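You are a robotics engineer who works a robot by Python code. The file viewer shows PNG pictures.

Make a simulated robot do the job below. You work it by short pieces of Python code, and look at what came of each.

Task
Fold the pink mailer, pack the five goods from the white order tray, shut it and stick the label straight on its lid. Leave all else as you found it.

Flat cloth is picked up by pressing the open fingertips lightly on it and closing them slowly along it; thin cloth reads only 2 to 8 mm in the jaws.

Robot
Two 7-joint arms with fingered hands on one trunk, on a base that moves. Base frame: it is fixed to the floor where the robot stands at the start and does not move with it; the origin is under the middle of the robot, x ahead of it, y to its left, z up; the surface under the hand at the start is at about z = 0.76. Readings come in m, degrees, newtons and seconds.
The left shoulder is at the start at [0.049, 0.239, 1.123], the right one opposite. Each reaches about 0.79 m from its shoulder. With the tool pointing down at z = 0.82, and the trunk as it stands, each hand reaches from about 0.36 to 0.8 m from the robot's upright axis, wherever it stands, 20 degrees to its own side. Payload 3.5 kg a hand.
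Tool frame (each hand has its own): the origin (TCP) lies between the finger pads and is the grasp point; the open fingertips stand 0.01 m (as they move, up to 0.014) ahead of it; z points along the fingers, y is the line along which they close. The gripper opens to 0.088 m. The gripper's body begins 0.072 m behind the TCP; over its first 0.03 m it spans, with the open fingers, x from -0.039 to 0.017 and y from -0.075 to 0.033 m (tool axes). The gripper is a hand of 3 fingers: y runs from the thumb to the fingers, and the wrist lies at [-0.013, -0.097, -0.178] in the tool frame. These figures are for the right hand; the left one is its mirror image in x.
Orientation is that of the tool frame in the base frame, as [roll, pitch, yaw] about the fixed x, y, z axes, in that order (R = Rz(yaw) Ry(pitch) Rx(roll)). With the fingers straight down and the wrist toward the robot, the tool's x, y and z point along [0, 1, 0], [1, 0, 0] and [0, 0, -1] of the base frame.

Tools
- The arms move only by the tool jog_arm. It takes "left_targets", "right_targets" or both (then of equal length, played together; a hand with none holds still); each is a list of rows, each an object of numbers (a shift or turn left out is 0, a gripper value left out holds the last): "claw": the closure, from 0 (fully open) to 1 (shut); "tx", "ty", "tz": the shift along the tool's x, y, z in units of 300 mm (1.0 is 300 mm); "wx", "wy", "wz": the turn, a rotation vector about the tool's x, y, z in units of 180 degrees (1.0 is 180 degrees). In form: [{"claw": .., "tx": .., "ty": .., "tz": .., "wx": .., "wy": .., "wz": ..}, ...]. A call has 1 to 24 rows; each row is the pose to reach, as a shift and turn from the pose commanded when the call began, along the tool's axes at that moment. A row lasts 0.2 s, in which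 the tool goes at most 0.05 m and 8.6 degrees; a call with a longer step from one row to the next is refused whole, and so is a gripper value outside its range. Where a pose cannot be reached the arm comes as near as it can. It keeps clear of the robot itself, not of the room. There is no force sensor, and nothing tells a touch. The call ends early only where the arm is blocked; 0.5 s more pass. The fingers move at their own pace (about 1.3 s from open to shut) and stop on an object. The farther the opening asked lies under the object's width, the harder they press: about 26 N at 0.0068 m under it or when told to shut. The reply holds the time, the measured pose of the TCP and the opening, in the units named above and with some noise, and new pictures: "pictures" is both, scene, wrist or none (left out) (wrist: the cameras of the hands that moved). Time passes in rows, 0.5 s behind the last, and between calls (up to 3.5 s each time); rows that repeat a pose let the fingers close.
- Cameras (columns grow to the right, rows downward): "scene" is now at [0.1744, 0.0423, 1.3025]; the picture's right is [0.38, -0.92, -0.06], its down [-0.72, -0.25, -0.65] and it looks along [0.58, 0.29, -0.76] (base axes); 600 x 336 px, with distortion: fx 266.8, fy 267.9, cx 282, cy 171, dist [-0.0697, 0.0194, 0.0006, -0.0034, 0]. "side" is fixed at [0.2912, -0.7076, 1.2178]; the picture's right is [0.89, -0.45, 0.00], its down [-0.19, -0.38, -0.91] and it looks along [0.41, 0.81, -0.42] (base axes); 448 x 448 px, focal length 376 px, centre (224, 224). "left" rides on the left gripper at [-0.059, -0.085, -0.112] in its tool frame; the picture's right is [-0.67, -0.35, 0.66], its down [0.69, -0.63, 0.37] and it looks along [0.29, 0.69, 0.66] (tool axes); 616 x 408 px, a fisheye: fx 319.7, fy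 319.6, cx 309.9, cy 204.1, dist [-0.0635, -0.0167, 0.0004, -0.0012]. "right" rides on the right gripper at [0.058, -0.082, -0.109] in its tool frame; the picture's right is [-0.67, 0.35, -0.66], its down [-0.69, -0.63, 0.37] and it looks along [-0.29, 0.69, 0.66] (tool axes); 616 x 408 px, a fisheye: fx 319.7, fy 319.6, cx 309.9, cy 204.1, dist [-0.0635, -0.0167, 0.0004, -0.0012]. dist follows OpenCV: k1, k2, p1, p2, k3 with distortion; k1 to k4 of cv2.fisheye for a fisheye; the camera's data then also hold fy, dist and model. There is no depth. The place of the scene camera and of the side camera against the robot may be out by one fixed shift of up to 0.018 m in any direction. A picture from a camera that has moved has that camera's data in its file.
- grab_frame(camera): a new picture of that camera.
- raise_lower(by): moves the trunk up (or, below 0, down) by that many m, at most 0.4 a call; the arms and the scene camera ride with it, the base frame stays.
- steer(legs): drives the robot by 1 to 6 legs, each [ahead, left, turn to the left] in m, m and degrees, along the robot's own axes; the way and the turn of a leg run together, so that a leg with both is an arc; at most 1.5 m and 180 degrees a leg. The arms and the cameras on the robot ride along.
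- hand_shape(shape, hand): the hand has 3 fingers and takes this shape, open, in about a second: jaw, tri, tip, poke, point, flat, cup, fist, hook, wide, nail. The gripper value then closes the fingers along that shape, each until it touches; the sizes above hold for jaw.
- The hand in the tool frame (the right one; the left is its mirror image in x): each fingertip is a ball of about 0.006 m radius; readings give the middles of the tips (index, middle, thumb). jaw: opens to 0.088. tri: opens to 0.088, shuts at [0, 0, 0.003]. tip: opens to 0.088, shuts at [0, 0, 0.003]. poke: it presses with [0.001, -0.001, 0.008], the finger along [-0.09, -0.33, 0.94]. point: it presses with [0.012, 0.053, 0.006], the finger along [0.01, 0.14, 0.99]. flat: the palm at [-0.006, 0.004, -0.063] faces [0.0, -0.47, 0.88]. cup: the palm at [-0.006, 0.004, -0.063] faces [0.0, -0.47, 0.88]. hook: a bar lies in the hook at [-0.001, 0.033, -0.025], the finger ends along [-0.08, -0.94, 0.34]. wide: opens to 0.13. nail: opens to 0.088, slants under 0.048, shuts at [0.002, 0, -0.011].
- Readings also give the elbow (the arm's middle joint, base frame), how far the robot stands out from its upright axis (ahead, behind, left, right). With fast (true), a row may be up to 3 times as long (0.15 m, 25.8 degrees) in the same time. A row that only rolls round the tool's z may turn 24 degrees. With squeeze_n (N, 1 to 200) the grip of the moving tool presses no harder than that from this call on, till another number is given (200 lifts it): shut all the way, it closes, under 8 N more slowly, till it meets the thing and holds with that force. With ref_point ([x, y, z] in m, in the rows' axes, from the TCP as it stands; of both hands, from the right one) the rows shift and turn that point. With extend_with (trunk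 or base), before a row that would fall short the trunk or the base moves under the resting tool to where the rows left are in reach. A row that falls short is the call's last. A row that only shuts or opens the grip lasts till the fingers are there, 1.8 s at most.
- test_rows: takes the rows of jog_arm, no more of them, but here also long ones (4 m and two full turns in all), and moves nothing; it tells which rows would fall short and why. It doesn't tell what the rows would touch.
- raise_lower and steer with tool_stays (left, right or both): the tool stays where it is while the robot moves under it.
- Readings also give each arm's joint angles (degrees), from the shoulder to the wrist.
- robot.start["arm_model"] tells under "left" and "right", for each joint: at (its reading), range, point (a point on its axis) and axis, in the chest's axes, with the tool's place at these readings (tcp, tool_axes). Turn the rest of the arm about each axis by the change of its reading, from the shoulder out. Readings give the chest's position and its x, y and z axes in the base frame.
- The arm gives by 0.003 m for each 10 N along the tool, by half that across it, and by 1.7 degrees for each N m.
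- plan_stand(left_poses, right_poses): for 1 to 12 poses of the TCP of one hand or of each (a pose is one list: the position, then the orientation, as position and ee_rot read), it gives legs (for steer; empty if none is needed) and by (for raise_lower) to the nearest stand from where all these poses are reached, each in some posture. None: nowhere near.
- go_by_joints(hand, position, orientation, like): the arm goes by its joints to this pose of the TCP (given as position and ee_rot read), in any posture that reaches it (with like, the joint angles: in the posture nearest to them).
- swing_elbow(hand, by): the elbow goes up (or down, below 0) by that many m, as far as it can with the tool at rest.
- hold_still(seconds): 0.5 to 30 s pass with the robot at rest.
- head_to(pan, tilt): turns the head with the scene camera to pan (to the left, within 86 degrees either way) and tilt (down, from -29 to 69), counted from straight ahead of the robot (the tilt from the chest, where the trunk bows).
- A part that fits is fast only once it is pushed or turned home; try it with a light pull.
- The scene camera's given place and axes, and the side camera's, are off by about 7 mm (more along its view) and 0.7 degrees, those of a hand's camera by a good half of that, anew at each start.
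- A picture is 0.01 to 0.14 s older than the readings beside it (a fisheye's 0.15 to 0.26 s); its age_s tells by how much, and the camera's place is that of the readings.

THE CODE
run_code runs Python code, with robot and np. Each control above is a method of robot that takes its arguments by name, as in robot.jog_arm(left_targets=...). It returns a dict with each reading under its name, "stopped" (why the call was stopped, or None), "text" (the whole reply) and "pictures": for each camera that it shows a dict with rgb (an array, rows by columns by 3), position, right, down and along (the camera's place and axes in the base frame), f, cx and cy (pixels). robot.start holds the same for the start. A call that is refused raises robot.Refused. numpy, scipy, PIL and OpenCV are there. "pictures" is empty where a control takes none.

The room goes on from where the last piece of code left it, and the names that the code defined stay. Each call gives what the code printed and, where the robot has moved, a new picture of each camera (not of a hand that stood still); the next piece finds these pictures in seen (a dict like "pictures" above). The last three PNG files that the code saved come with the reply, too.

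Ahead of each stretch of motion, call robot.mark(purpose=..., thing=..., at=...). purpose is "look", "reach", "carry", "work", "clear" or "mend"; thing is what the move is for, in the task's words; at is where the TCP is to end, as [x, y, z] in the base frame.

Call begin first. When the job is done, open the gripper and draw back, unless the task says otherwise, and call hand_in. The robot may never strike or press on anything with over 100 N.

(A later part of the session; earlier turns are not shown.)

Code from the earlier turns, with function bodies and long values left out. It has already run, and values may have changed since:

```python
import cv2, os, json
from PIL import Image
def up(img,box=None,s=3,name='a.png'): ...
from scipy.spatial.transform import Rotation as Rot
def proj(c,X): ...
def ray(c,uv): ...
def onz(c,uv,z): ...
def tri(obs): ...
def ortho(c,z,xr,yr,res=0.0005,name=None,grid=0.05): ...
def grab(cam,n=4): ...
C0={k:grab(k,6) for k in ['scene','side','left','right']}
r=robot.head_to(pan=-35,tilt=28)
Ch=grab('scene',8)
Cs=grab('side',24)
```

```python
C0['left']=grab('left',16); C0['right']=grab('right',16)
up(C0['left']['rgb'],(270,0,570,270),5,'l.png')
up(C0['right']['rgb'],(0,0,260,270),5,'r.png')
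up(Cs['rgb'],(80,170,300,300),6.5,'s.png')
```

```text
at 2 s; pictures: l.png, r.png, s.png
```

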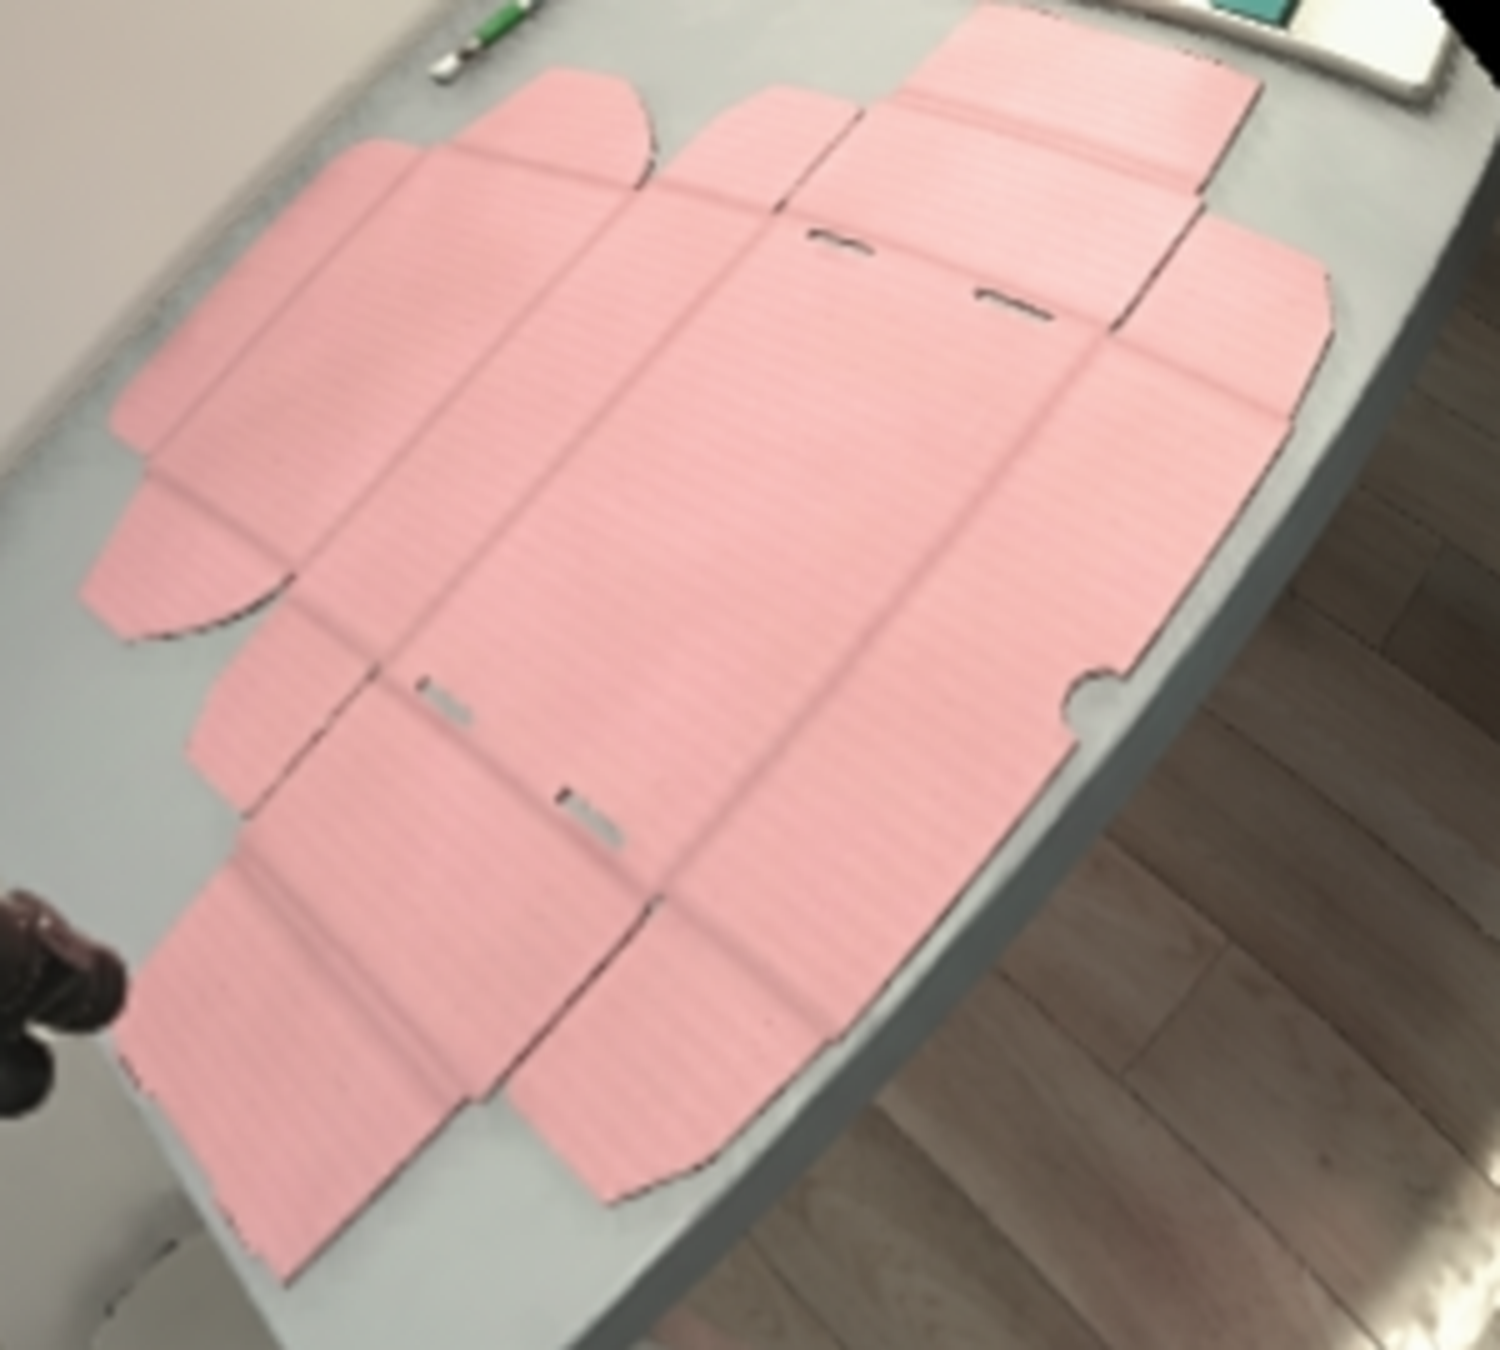

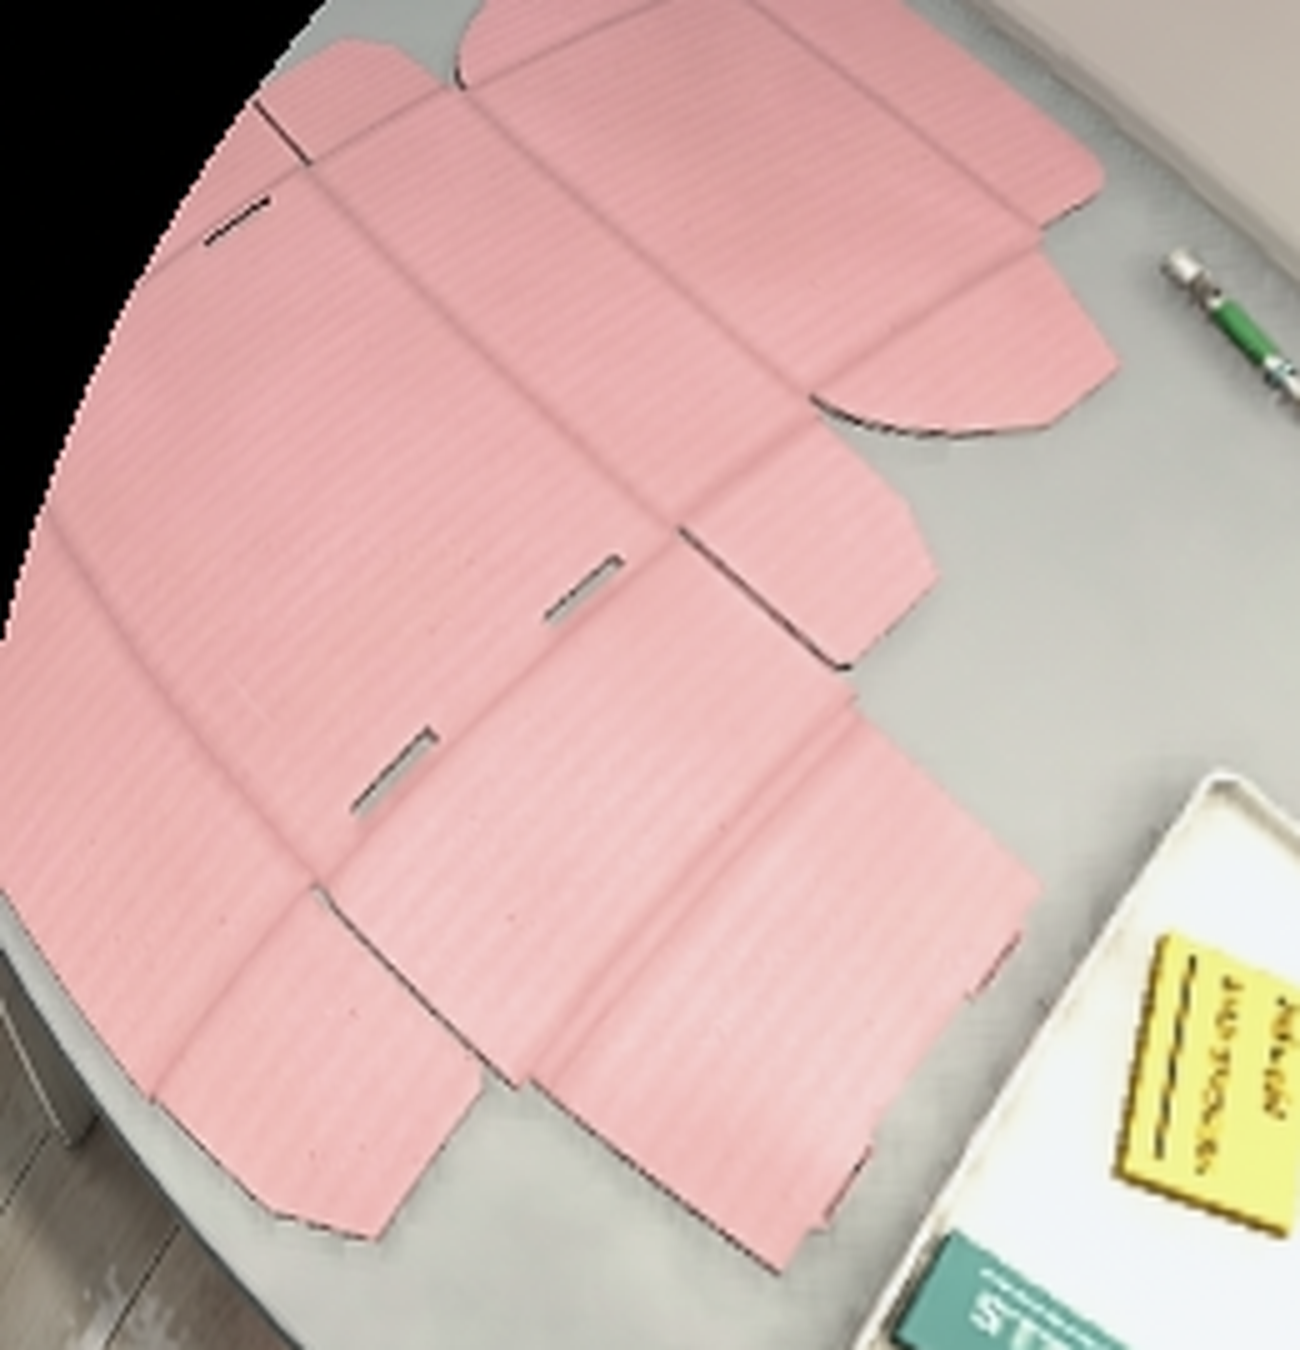

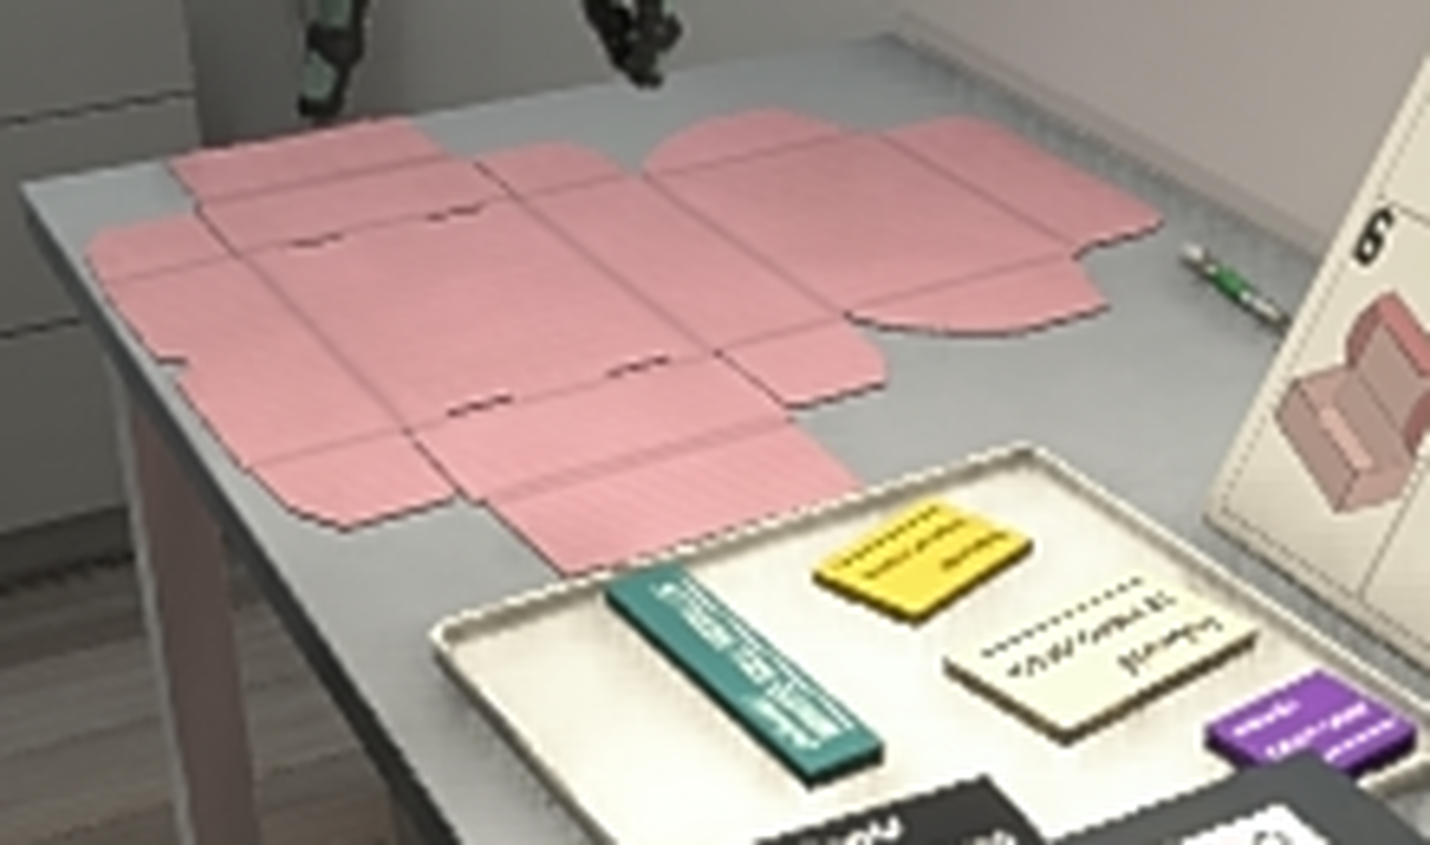

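```python
from scipy.optimize import least_squares
def px(p,x0,y0,s): return np.array([p[0]/s+x0-0.5,p[1]/s+y0-0.5])
oL=dict(BFL=(660,897),BFR=(1113,329),BBL=(378,667),BBR=(778,210),HL=(293,576),HR=(638,188),FTL=(836,1042),FTR=(1293,427),EFL=(611,1202),EFR=(1326,268),IFL=(287,1283),IFR=(1260,84),IBR=(983,5),DFL=(78,597),DFR=(548,68),DNL=(130,640),DNR=(622,77),LL=(148,465),LR=(430,148),EBL=(185,755),EBR=(778,85),OFL=(485,1102),OFR=(1205,205))
oR=dict(BFR=(316,886),BBR=(680,528),BBL=(308,163),HL=(463,90),HR=(812,398),FTR=(152,1102),EFR=(376,1240),IFR=(779,1272),IBR=(1045,886),DFR=(1120,365),DNR=(1047,426),LR=(1042,234),EBR=(940,577),OFR=(517,1088),EBL=(343,38))
oS=dict(BFR=(407,431),BBR=(716,352),BFL=(241,257),BBL=(522,197),HR=(846,316),HL=(645,175),FTR=(247,470),FTL=(103,283),EFR=(345,527),DFR=(1110,307),LR=(1075,255),EBR=(886,383),IFL=(165,160),IBL=(405,117))
oC=dict(BFL=(535,461),BFR=(737,506),BBL=(587,367),BBR=(767,398),HL=(618,332),HR=(779,357),IFL=(430,436),IFR=(885,530),IBR=(901,427),IBL=(481,356))
OBS={'left':{k:px(v,270,0,5) for k,v in oL.items()},'right':{k:px(v,0,0,5) for k,v in oR.items()},'side':{k:px(v,80,170,6.5) for k,v in oS.items()},'scene':{k:px(v,0,0,2.5) for k,v in oC.items()}}
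def corr(c,p):
    # p: shift (cam axes) 3, rotvec (cam axes) 3
    c=dict(c); B=np.array([c['right'],c['down'],c['along']]).T
    U,_,Vt=np.linalg.svd(B); B=U@Vt
    c['position']=c['position']+B@p[:3]; B=B@Rot.from_rotvec(p[3:6]).as_matrix()
    c['right'],c['down'],c['along']=B.T; return c
names=sorted({k for o in OBS.values() for k in o}); cams=['left','right','scene','side']
x0=np.r_[np.zeros(24),0.76,np.concatenate([onz(C0[[c for c in cams if n in OBS[c]][0]],OBS[[c for c in cams if n in OBS[c]][0]][n],0.76)[0,:2] for n in names])]
def res(x):
    r=[]
    for i,cn in enumerate(cams):
        p=x[6*i:6*i+6]; c=corr(C0[cn],p)
        sp,sr=(0.003,0.3) if i<2 else (0.010,0.5)
        r+=list(p[:3]/sp)+list(p[3:]/np.radians(sr))
        for n,uv in OBS[cn].items():
            j=names.index(n); r+=list((proj(c,[x[25+2*j],x[26+2*j],x[24]])[0]-uv)/0.6)
    return np.array(r)
s=least_squares(res,x0,x_scale=0.01); x=s.x
cov=np.linalg.inv(s.jac.T@s.jac)
print('z',x[24],np.sqrt(cov[24,24]),'cost',s.cost,len(s.fun))
for i,cn in enumerate(cams): print(cn,np.round(x[6*i:6*i+3]*1000,1),np.round(np.degrees(x[6*i+3:6*i+6]),2))
PT={n:x[25+2*j:27+2*j] for j,n in enumerate(names)}
cen=np.mean([PT[k] for k in['BFL','BFR','BBL','BBR']],0)
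d=(PT['IFL']-PT['IFR']); d/=np.linalg.norm(d); yaw=np.arctan2(-d[0],d[1]); print(cen,np.degrees(yaw))
R2=np.array([[np.cos(yaw),-np.sin(yaw)],[np.sin(yaw),np.cos(yaw)]])
for n in names: print(n,np.round(PT[n],4),np.round((PT[n]-cen)@R2*1000,1))
CAL={cn:x[6*i:6*i+6] for i,cn in enumerate(cams)}; ZT0=x[24]
```

```text
z 0.7533887582732538 0.003679132141019855 cost 33.6871550222425 148
left [ 3.2 -0.9  5.6] [-0.32  0.76  0.04]
right [ 1.1 -1.6 -5.4] [ 0.42 -0.12  0.25]
scene [-4.9  4.  -6.4] [-0.1  -0.56  0.24]
side [  1.7   0.7 -10.6] [-0.16  0.05 -0.57]
[0.56499247 0.31286622] 5.5827294269923415
BBL [0.6273 0.4302] [ 73.5 110.8]
BBR [0.6482 0.2105] [  72.8 -110. ]
BFL [0.4818 0.4158] [-72.8 110.5]
BFR [0.5027 0.195 ] [ -73.5 -111.3]
DFL [0.7997 0.4983] [251.6 161.7]
DFR [0.8327 0.1786] [ 253.4 -159.6]
DNL [0.7473 0.4914] [198.8 159.9]
DNR [0.7829 0.1726] [ 203.2 -160.8]
EBL [0.6697 0.4998] [122.4 175.9]
EBR [0.7037 0.1504] [ 122.3 -175.2]
EFL [0.4246 0.4744] [-124.   174.4]
EFR [0.4589 0.1263] [-123.8 -175.4]
FTL [0.4139 0.4071] [-141.2  108.5]
FTR [0.4349 0.1898] [-141.4 -109.9]
HL [0.6966 0.4284] [142.3 102.2]
HR [0.7169 0.2239] [ 142.5 -103.3]
IBL [0.6058 0.5753] [ 66.1 257.2]
IBR [0.6541 0.0647] [  64.5 -255.7]
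IFL [0.4743 0.5603] [-66.2 255.1]
IFR [0.5239 0.0522] [ -66.2 -255.5]
LL [0.8324 0.4387] [278.3  99.2]
LR [0.8534 0.2428] [280.2 -97.8]
OFL [0.4735 0.486 ] [-74.2 181.2]
OFR [0.5092 0.1249] [ -73.8 -181.6]
at 2 s; pictures: none, as the robot has not moved
```

```python
import time
def cal(c,cn): return corr(c,CAL[cn])
K0={cn:cal(C0[cn],cn) for cn in cams}
zt=0.752
print('table corner',onz(K0['scene'],px((385,484),0,0,2.5),zt),onz(K0['side'],px((20,187),80,170,6.5),zt))
print('back-left',onz(K0['scene'],px((586,217),0,0,2.5),zt),onz(K0['side'],px((885,37),80,170,6.5),zt))
print('front edge',onz(K0['scene'],px((1500,775),0,0,2.5),zt),onz(K0['left'],[px((570,1345),270,0,5),px((1497,135),270,0,5)],zt))
print('left edge',onz(K0['left'],[px((283,1345),270,0,5),px((105,1048),270,0,5)],zt))
print('cabinet floor',onz(K0['scene'],[px((278,478),0,0,2.5),px((10,790),0,0,2.5)],0.05))
print('leg',onz(K0['scene'],[px((585,703),0,0,2.5)],0.0),'bin',onz(K0['scene'],[px((480,585),0,0,2.5),px((540,575),0,0,2.5)],0.02))
print('wall base',onz(K0['scene'],[px((420,437),0,0,2.5),px((250,395),0,0,2.5)],0.0))
up(Cs['rgb'],(0,0,220,220),6,'s.png')
up(C0['scene']['rgb'],(0,90,160,220),8,'l.png')
up(C0['left']['rgb'],None,2.4,'r.png')
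```

```text
table corner [[0.40210478 0.56173965 0.752     ]] [[0.39840337 0.5584567  0.752     ]]
back-left [[0.92190372 0.60121853 0.752     ]] [[0.91570087 0.59546687 0.752     ]]
front edge [[ 0.46851748 -0.42226256  0.752     ]] [[0.40280745 0.50347477 0.752     ]
 [0.43499058 0.00930329 0.752     ]]
left edge [[0.46056158 0.57179678 0.752     ]
 [0.5960144  0.57975109 0.752     ]]
cabinet floor [[ 0.61915504  1.50653848  0.05      ]
 [-0.13497     1.45058506  0.05      ]]
leg [[0.43360218 0.51589845 0.        ]] bin [[0.56786478 0.85088521 0.02      ]
 [0.63644533 0.73691887 0.02      ]]
wall base [[0.88258651 1.27724362 0.        ]
 [0.84165927 1.8974068  0.        ]]
at 2 s; pictures: s.png, l.png, r.png
```

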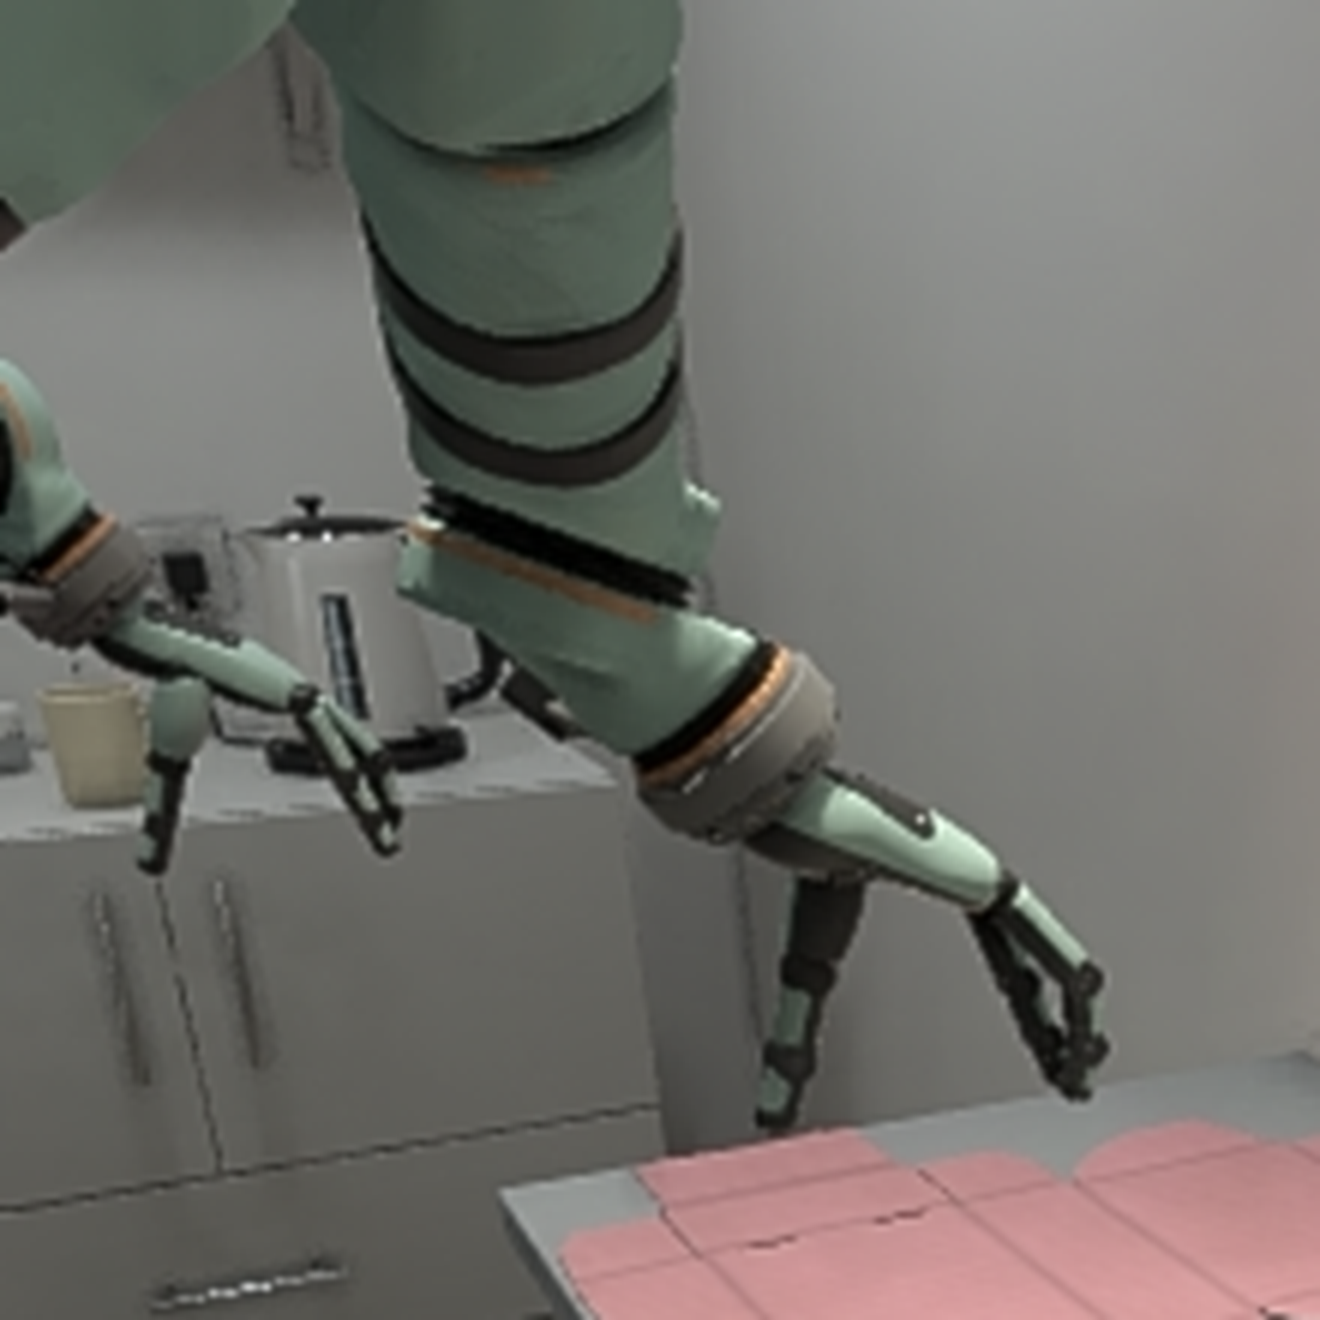

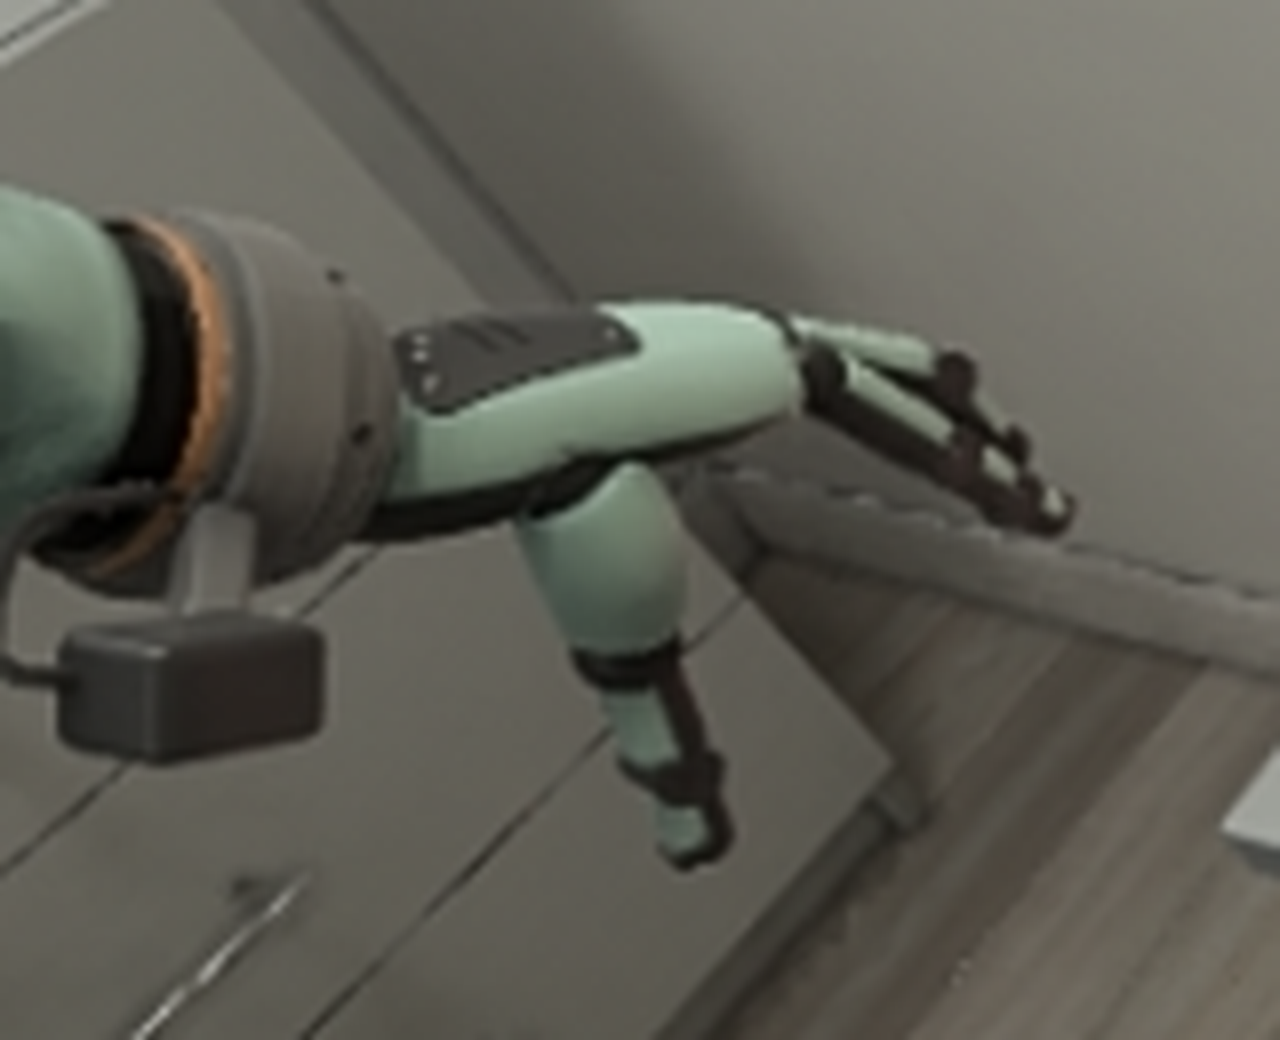

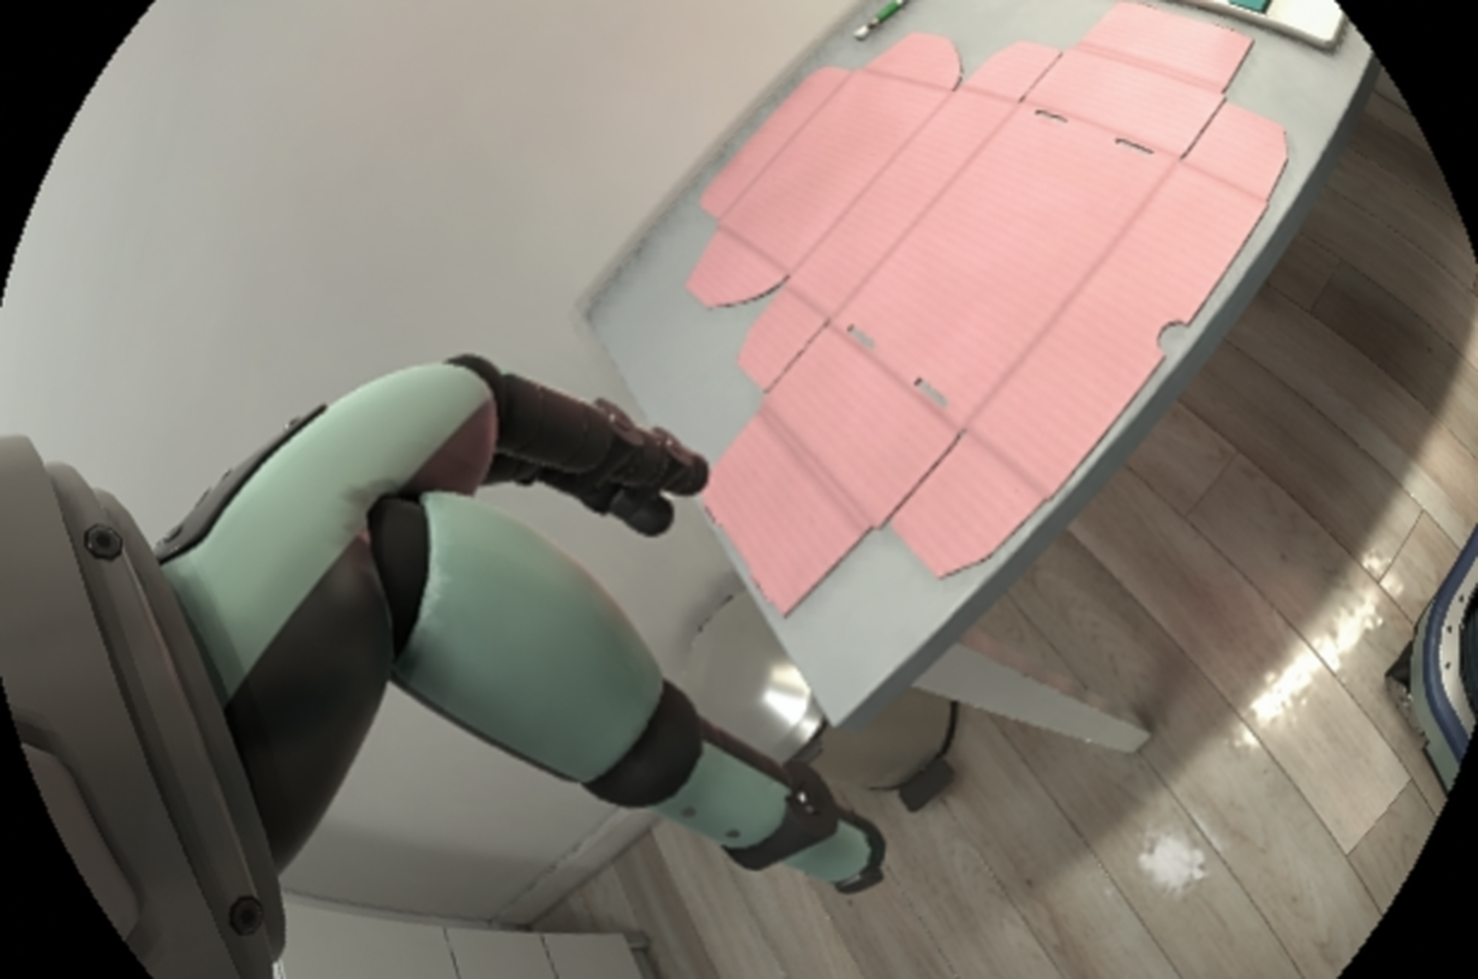

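```python
AM=robot.start['arm_model']
ST={'r':r}
def Rof(rpy): return Rot.from_euler('xyz',rpy,degrees=True).as_matrix()
def rpy(R): return Rot.from_matrix(R).as_euler('xyz',degrees=True)
def pose(h,st=None):
    st=st or ST['r']; return np.array(st[h+'_position']),Rof(st[h+'_ee_rot'])
def chest(st=None):
    st=st or ST['r']; A=np.array(st['chest axes']).T; U,_,Vt=np.linalg.svd(A); return np.array(st['chest position']),U@Vt
def rod(a,t):
    K=np.array([[0,-a[2],a[1]],[a[2],0,-a[0]],[-a[1],a[0],0]]); return np.eye(3)+np.sin(t)*K+(1-np.cos(t))*K@K
ARM={}
for h in['left','right']:
    m=AM[h]; A=np.array(m['axis']); A/=np.linalg.norm(A,axis=1,keepdims=True)
    T=np.array(m['tool_axes']).T; U,_,Vt=np.linalg.svd(T)
    ARM[h]=dict(q0=np.array(m['at']),lim=np.array(m['range']),P=np.array(m['point']),A=A,tcp=np.array(m['tcp']),T=U@Vt)
def fk(h,q,ch=None):
    m=ARM[h]; t,R=ch if ch is not None else chest(); t=t.copy(); R=R.copy(); ps=[];ax=[]
    for i in range(7):
        p=R@m['P'][i]+t; a=R@m['A'][i]; ps.append(p); ax.append(a)
        Q=rod(a,np.radians(q[i]-m['q0'][i])); R=Q@R; t=Q@(t-p)+p
    return R@m['tcp']+t,R@m['T'],np.array(ps),np.array(ax)
def ik(h,p,R,q,ch=None,it=60,margin=3):
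    m=ARM[h]; q=np.array(q,float); lo=m['lim'][:,0]+margin; hi=m['lim'][:,1]-margin
    if ch is None: ch=chest()
    for k in range(it):
        pp,RR,ps,ax=fk(h,q,ch); e=np.r_[p-pp,0.2*Rot.from_matrix(R@RR.T).as_rotvec()]
        if np.linalg.norm(e)<1e-4: break
        J=np.r_[np.cross(ax,pp-ps).T,0.2*ax.T]
        for rep in range(3):
            dq=np.degrees(J.T@np.linalg.solve(J@J.T+1e-4*np.eye(6),e))
            blk=((q<=lo+1e-6)&(dq<0))|((q>=hi-1e-6)&(dq>0))
            if not blk.any(): break
            J[:,blk]=0
        dq*=min(1,15/max(1e-9,np.abs(dq).max())); q=np.clip(q+dq,lo,hi)
    return q,np.linalg.norm(e[:3]),np.degrees(np.linalg.norm(e[3:])/0.2)
def mir(h,v):
    v=np.array(v,float)
    if h=='left': v=v*np.array([-1,1,1])
    return v
for h in['left','right']:
    pp,RR,ps,ax=fk(h,r[h+'_joint angles']); p,R=pose(h); print(pp-p,np.round((ps[4:]-p)@R,3),np.round(ax[4:]@R,2))
# triangulate hand points of the left hand
pl,Rl=pose('left'); pr,Rr=pose('right')
def T3(name,a,b,c=None):
    o=[(K0['scene'],px(a,0,90,8)),(K0['side'],px(b,0,0,6))]
    if c: o.append((K0['left'],px(c,0,0,2.4)))
    X,e=tri(o); print(name,np.round(mir('left',(X-pl)@Rl),3),e)
T3('thumb tip',(692,838),(152,858),(855,860))
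T3('thumb ip',(672,770),(158,825),(780,820))
T3('thumb mcp',(628,670),(168,765),(645,745))
T3('thumb base',(592,500),(180,690),(400,570))
T3('idx tip',(1048,510),(384,843),(688,475))
T3('idx knuckle',(820,368),(303,700),(485,385))
T3('cam',(190,690),(15,607))
T3('flange',(290,400),(95,585))
```

```text
[-0.00445216 -0.0007479   0.00191047] [[ 0.058 -0.283 -0.129]
 [ 0.012 -0.102 -0.18 ]
 [ 0.012 -0.068 -0.136]] [[ 0.24 -0.94  0.26]
 [-0.68 -0.73 -0.08]
 [-0.   -0.6  -0.8 ]]
[-0.00272048 -0.00075949  0.00284938] [[-0.166 -0.122 -0.299]
 [-0.014 -0.1   -0.18 ]
 [-0.014 -0.067 -0.136]] [[ 0.78  0.11  0.61]
 [-0.02 -0.39  0.92]
 [ 0.    0.6   0.8 ]]
thumb tip [-0.004 -0.049  0.008] [array([-0.9,  0.3]), array([0.1, 0.1]), array([ 0. , -2.4])]
thumb ip [-0.004 -0.042 -0.008] [array([-1. ,  0.2]), array([ 0.6, -0.1]), array([2.9, 0.2])]
thumb mcp [-0.    -0.034 -0.035] [array([-0.8, -1.1]), array([ 0.2, -0. ]), array([6.3, 1.7])]
thumb base [ 0.006 -0.021 -0.071] [array([-2.2, -0.4]), array([ 0.6, -1. ]), array([16.1,  1.9])]
idx tip [0.001 0.053 0.009] [array([-1.1,  0.5]), array([0.6, 0. ]), array([ 0.7, -1.4])]
idx knuckle [ 0.009  0.028 -0.061] [array([-1. ,  0.4]), array([0.4, 0.3]), array([-1. , -2.6])]
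cam [ 0.037 -0.085 -0.108] [array([ 2.3, -4.6]), array([-2.2,  1.1])]
flange [ 0.01  -0.046 -0.117] [array([-0.4,  1.6]), array([ 0.7, -0.5])]
at 2 s; pictures: none, as the robot has not moved
```

```python
mm=1e-3
def rect(u0,u1,v0,v1): return [(u0,v0),(u1,v0),(u1,v1),(u0,v1)]
PAN={} # name: parent, hinge point (u,v), outward dir (u,v), polygon
PAN['base']=(None,None,None,rect(-73,73,-110.5,110.5))
PAN['front']=('base',(-73,0),(-1,0),rect(-141.3,-73,-109,109))
PAN['back']=('base',(73,0),(1,0),rect(73,142.4,-109,109))
PAN['lid']=('back',(142.4,0),(1,0),rect(142.4,280,-101,101))
PAN['tuck']=('lid',(280,0),(1,0),[(280,-97),(325,-97),(335,-92),(339,-82),(339,82),(335,92),(325,97),(280,97)])
for S,s in(('L',1),('R',-1)):
    PAN['ef'+S]=('front',(0,109*s),(0,s),[(-75,109*s),(-75,175*s),(-124,175*s),(-138,152*s),(-140,109*s)])
    PAN['eb'+S]=('back',(0,109*s),(0,s),[(75,109*s),(75,175*s),(122.4,175*s),(138,152*s),(141,109*s)])
    PAN['d'+S]=('lid',(0,101*s),(0,s),[(143.5,101*s),(147,114*s),(157,129*s),(176,147*s),(201,160.5*s),(252,160.5*s),(277,101*s)])
    PAN['o'+S]=('base',(0,110.5*s),(0,s),rect(-74,74,110.5*s,181.4*s))
    PAN['s'+S]=('o'+S,(0,181.4*s),(0,s),rect(-67,67,181.4*s,188*s))
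    PAN['i'+S]=('s'+S,(0,188*s),(0,s),rect(-66,66,188*s,255.5*s))
def Rz(a): return rod(np.array([0,0,1.]),np.radians(a))
def Rx(a): return rod(np.array([1.,0,0]),np.radians(a))
def Ry(a): return rod(np.array([0,1.,0]),np.radians(a))
def frames(B,A):
    F={'base':(B[0],B[1])}
    for n,(par,hp,od,poly) in PAN.items():
        if par is None: continue
        t,R=F[par]; a=np.cross([od[0],od[1],0.],[0,0,1.]); Q=rod(a,np.radians(A.get(n,0))); hp=np.array([hp[0],hp[1],0])*mm
        F[n]=(t+R@(hp-Q@hp),R@Q)
    return F
def bp(F,n,u,v,w=0): return F[n][0]+F[n][1]@(np.array([u,v,w],float)*mm)
POLY={}
for n in PAN:
    p=np.array(PAN[n][3],float)*mm
    if np.sum(p[:,0]*np.roll(p[:,1],-1)-p[:,1]*np.roll(p[:,0],-1))<0: p=p[::-1]
    POLY[n]=p
def pdist(F,n,X):
    t,R=F[n]; L=(X-t)@R; a=POLY[n]; e=np.roll(a,-1,0)-a
    d=L[:,None,:2]-a[None]; tt=np.clip((d*e).sum(2)/(e*e).sum(1),0,1); dd=np.linalg.norm(d-tt[...,None]*e,axis=2).min(1)
    ins=((e[:,0]*d[...,1]-e[:,1]*d[...,0])>=0).all(1); dd[ins]=0
    return np.hypot(dd,L[:,2])-0.0008
def chain(pts,rs,step=0.008):
    o=[]
    for i in range(len(pts)-1):
        a,b=np.array(pts[i]),np.array(pts[i+1]); n=max(1,int(np.ceil(np.linalg.norm(b-a)/step)))
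        for k in range(n): o.append([*(a+(b-a)*k/n),rs[i]+(rs[i+1]-rs[i])*k/n])
    o.append([*pts[-1],rs[-1]]); return o
def tips(h,g):
    T0=np.array([[0.005,0.049,0.002],[-0.009,0.05,0.003],[0,-0.05,0.001]]); T1=np.array([[0.005,0.006,0.003],[-0.009,0.006,0.003],[0,-0.007,0.003]])
    T=T0+(T1-T0)*g; T[:,2]+=0.004*4*g*(1-g); return mir(h,T)
def handsph(h,g):
    T=tips('right',g); S=[];lab=[]
    def add(l,o): S.extend(o); lab.extend([l]*len(o))
    k=np.array([0.009,0.028,-0.061]); d=T[0]-k; nrm=np.array([0,d[2],-d[1]])/np.hypot(d[1],d[2])
    add('idx',chain([T[0],k+0.5*d+0.003*nrm,k],[0.006,0.007,0.008],0.008))
    k=np.array([-0.014,0.028,-0.063]); d=T[1]-k; nrm=np.array([0,d[2],-d[1]])/np.hypot(d[1],d[2])
    add('mid',chain([T[1],k+0.8*d+0.010*nrm,k+0.52*d+0.016*nrm,k],[0.006,0.0065,0.007,0.008],0.01))
    k=np.array([0.004,-0.021,-0.074]); d=T[2]-k
    add('thb',chain([T[2],k+0.78*d,k+0.5*d,k+0.25*d,k],[0.006,0.008,0.009,0.014,0.013],0.01))
    for x in(-0.012,0.007): add('palm',chain([(x,0.02,-0.068),(x-0.002,-0.01,-0.088),(x-0.006,-0.04,-0.108)],[0.011,0.014,0.016],0.016))
    ax=np.array([0,0.6,0.8]); nn=np.array([0,0.8,-0.6]); w=np.array([-0.013,-0.097,-0.178])
    for a in np.arange(0,360,45): add('flg',[[*(w+0.068*ax+0.025*(np.cos(np.radians(a))*nn+np.sin(np.radians(a))*np.array([1,0,0]))),0.016]])
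    add('wr',[[*(w+0.04*ax),0.041],[*(w+0.0*ax),0.05]])
    add('cam',[[0.058,-0.084,-0.111,0.016],[0.062,-0.096,-0.122,0.016],[0.035,-0.075,-0.125,0.012]])
    S=np.array(S); S[:,:3]=mir(h,S[:,:3]); return S,np.array(lab)
def overlay(c,F=None,hands=(),box=None,s=3,name='ov.png',pts=(),col=(0,0,255),only=None):
    im=Image.fromarray(np.asarray(c['rgb']).astype(np.uint8)); box=box or (0,0,im.width,im.height)
    im=np.array(im.crop(box).resize((int((box[2]-box[0])*s),int((box[3]-box[1])*s)),Image.LANCZOS))
    def P(X): return (proj(c,X)+0.5-np.array(box[:2]))*s-0.5
    if F:
        for n in F:
            if only and n not in only: continue
            a=POLY[n]; b=np.roll(a,-1,0); L=np.concatenate([np.linspace(a[i],b[i],9) for i in range(len(a))]); uv=P(np.c_[L,np.zeros(len(L))]@F[n][1].T+F[n][0])
            for i in range(len(uv)-1):
                if abs(uv[i:i+2]).max()<8000: cv2.line(im,tuple((uv[i]*16).astype(int)),tuple((uv[i+1]*16).astype(int)),col,1,cv2.LINE_AA,4)
    for h,p,R,g in hands:
        S,lab=handsph(h,g); X=S[:,:3]@R.T+p; uv=P(X); dist=np.linalg.norm(X-c['position'],axis=1)
        for q,d,rr in zip(uv,dist,S[:,3]):
            if d>rr*1.5 and abs(q).max()<8000: cv2.circle(im,tuple(q.astype(int)),int(rr/d*c['f']*s),(255,255,0),1,cv2.LINE_AA)
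    for X in pts:
        q=P(X)[0]
        if abs(q).max()<8000: cv2.drawMarker(im,tuple(q.round().astype(int)),(255,0,0),cv2.MARKER_CROSS,12,1)
    if name: Image.fromarray(im).save(name)
    return im
B0=(np.array([cen[0],cen[1],0.7534]),Rz(5.58))
F0=frames(B0,{})
HS=[('left',pl,Rl,0),('right',pr,Rr,0)]
overlay(K0['scene'],F0,HS,(0,60,460,260),3.3,'o1.png')
overlay(cal(Cs,'side'),F0,HS,(0,60,280,280),5,'o2.png')
overlay(K0['left'],F0,HS[:1],None,2.4,'o3.png');
```

```text
at 2 s; pictures: o1.png, o2.png, o3.png
```

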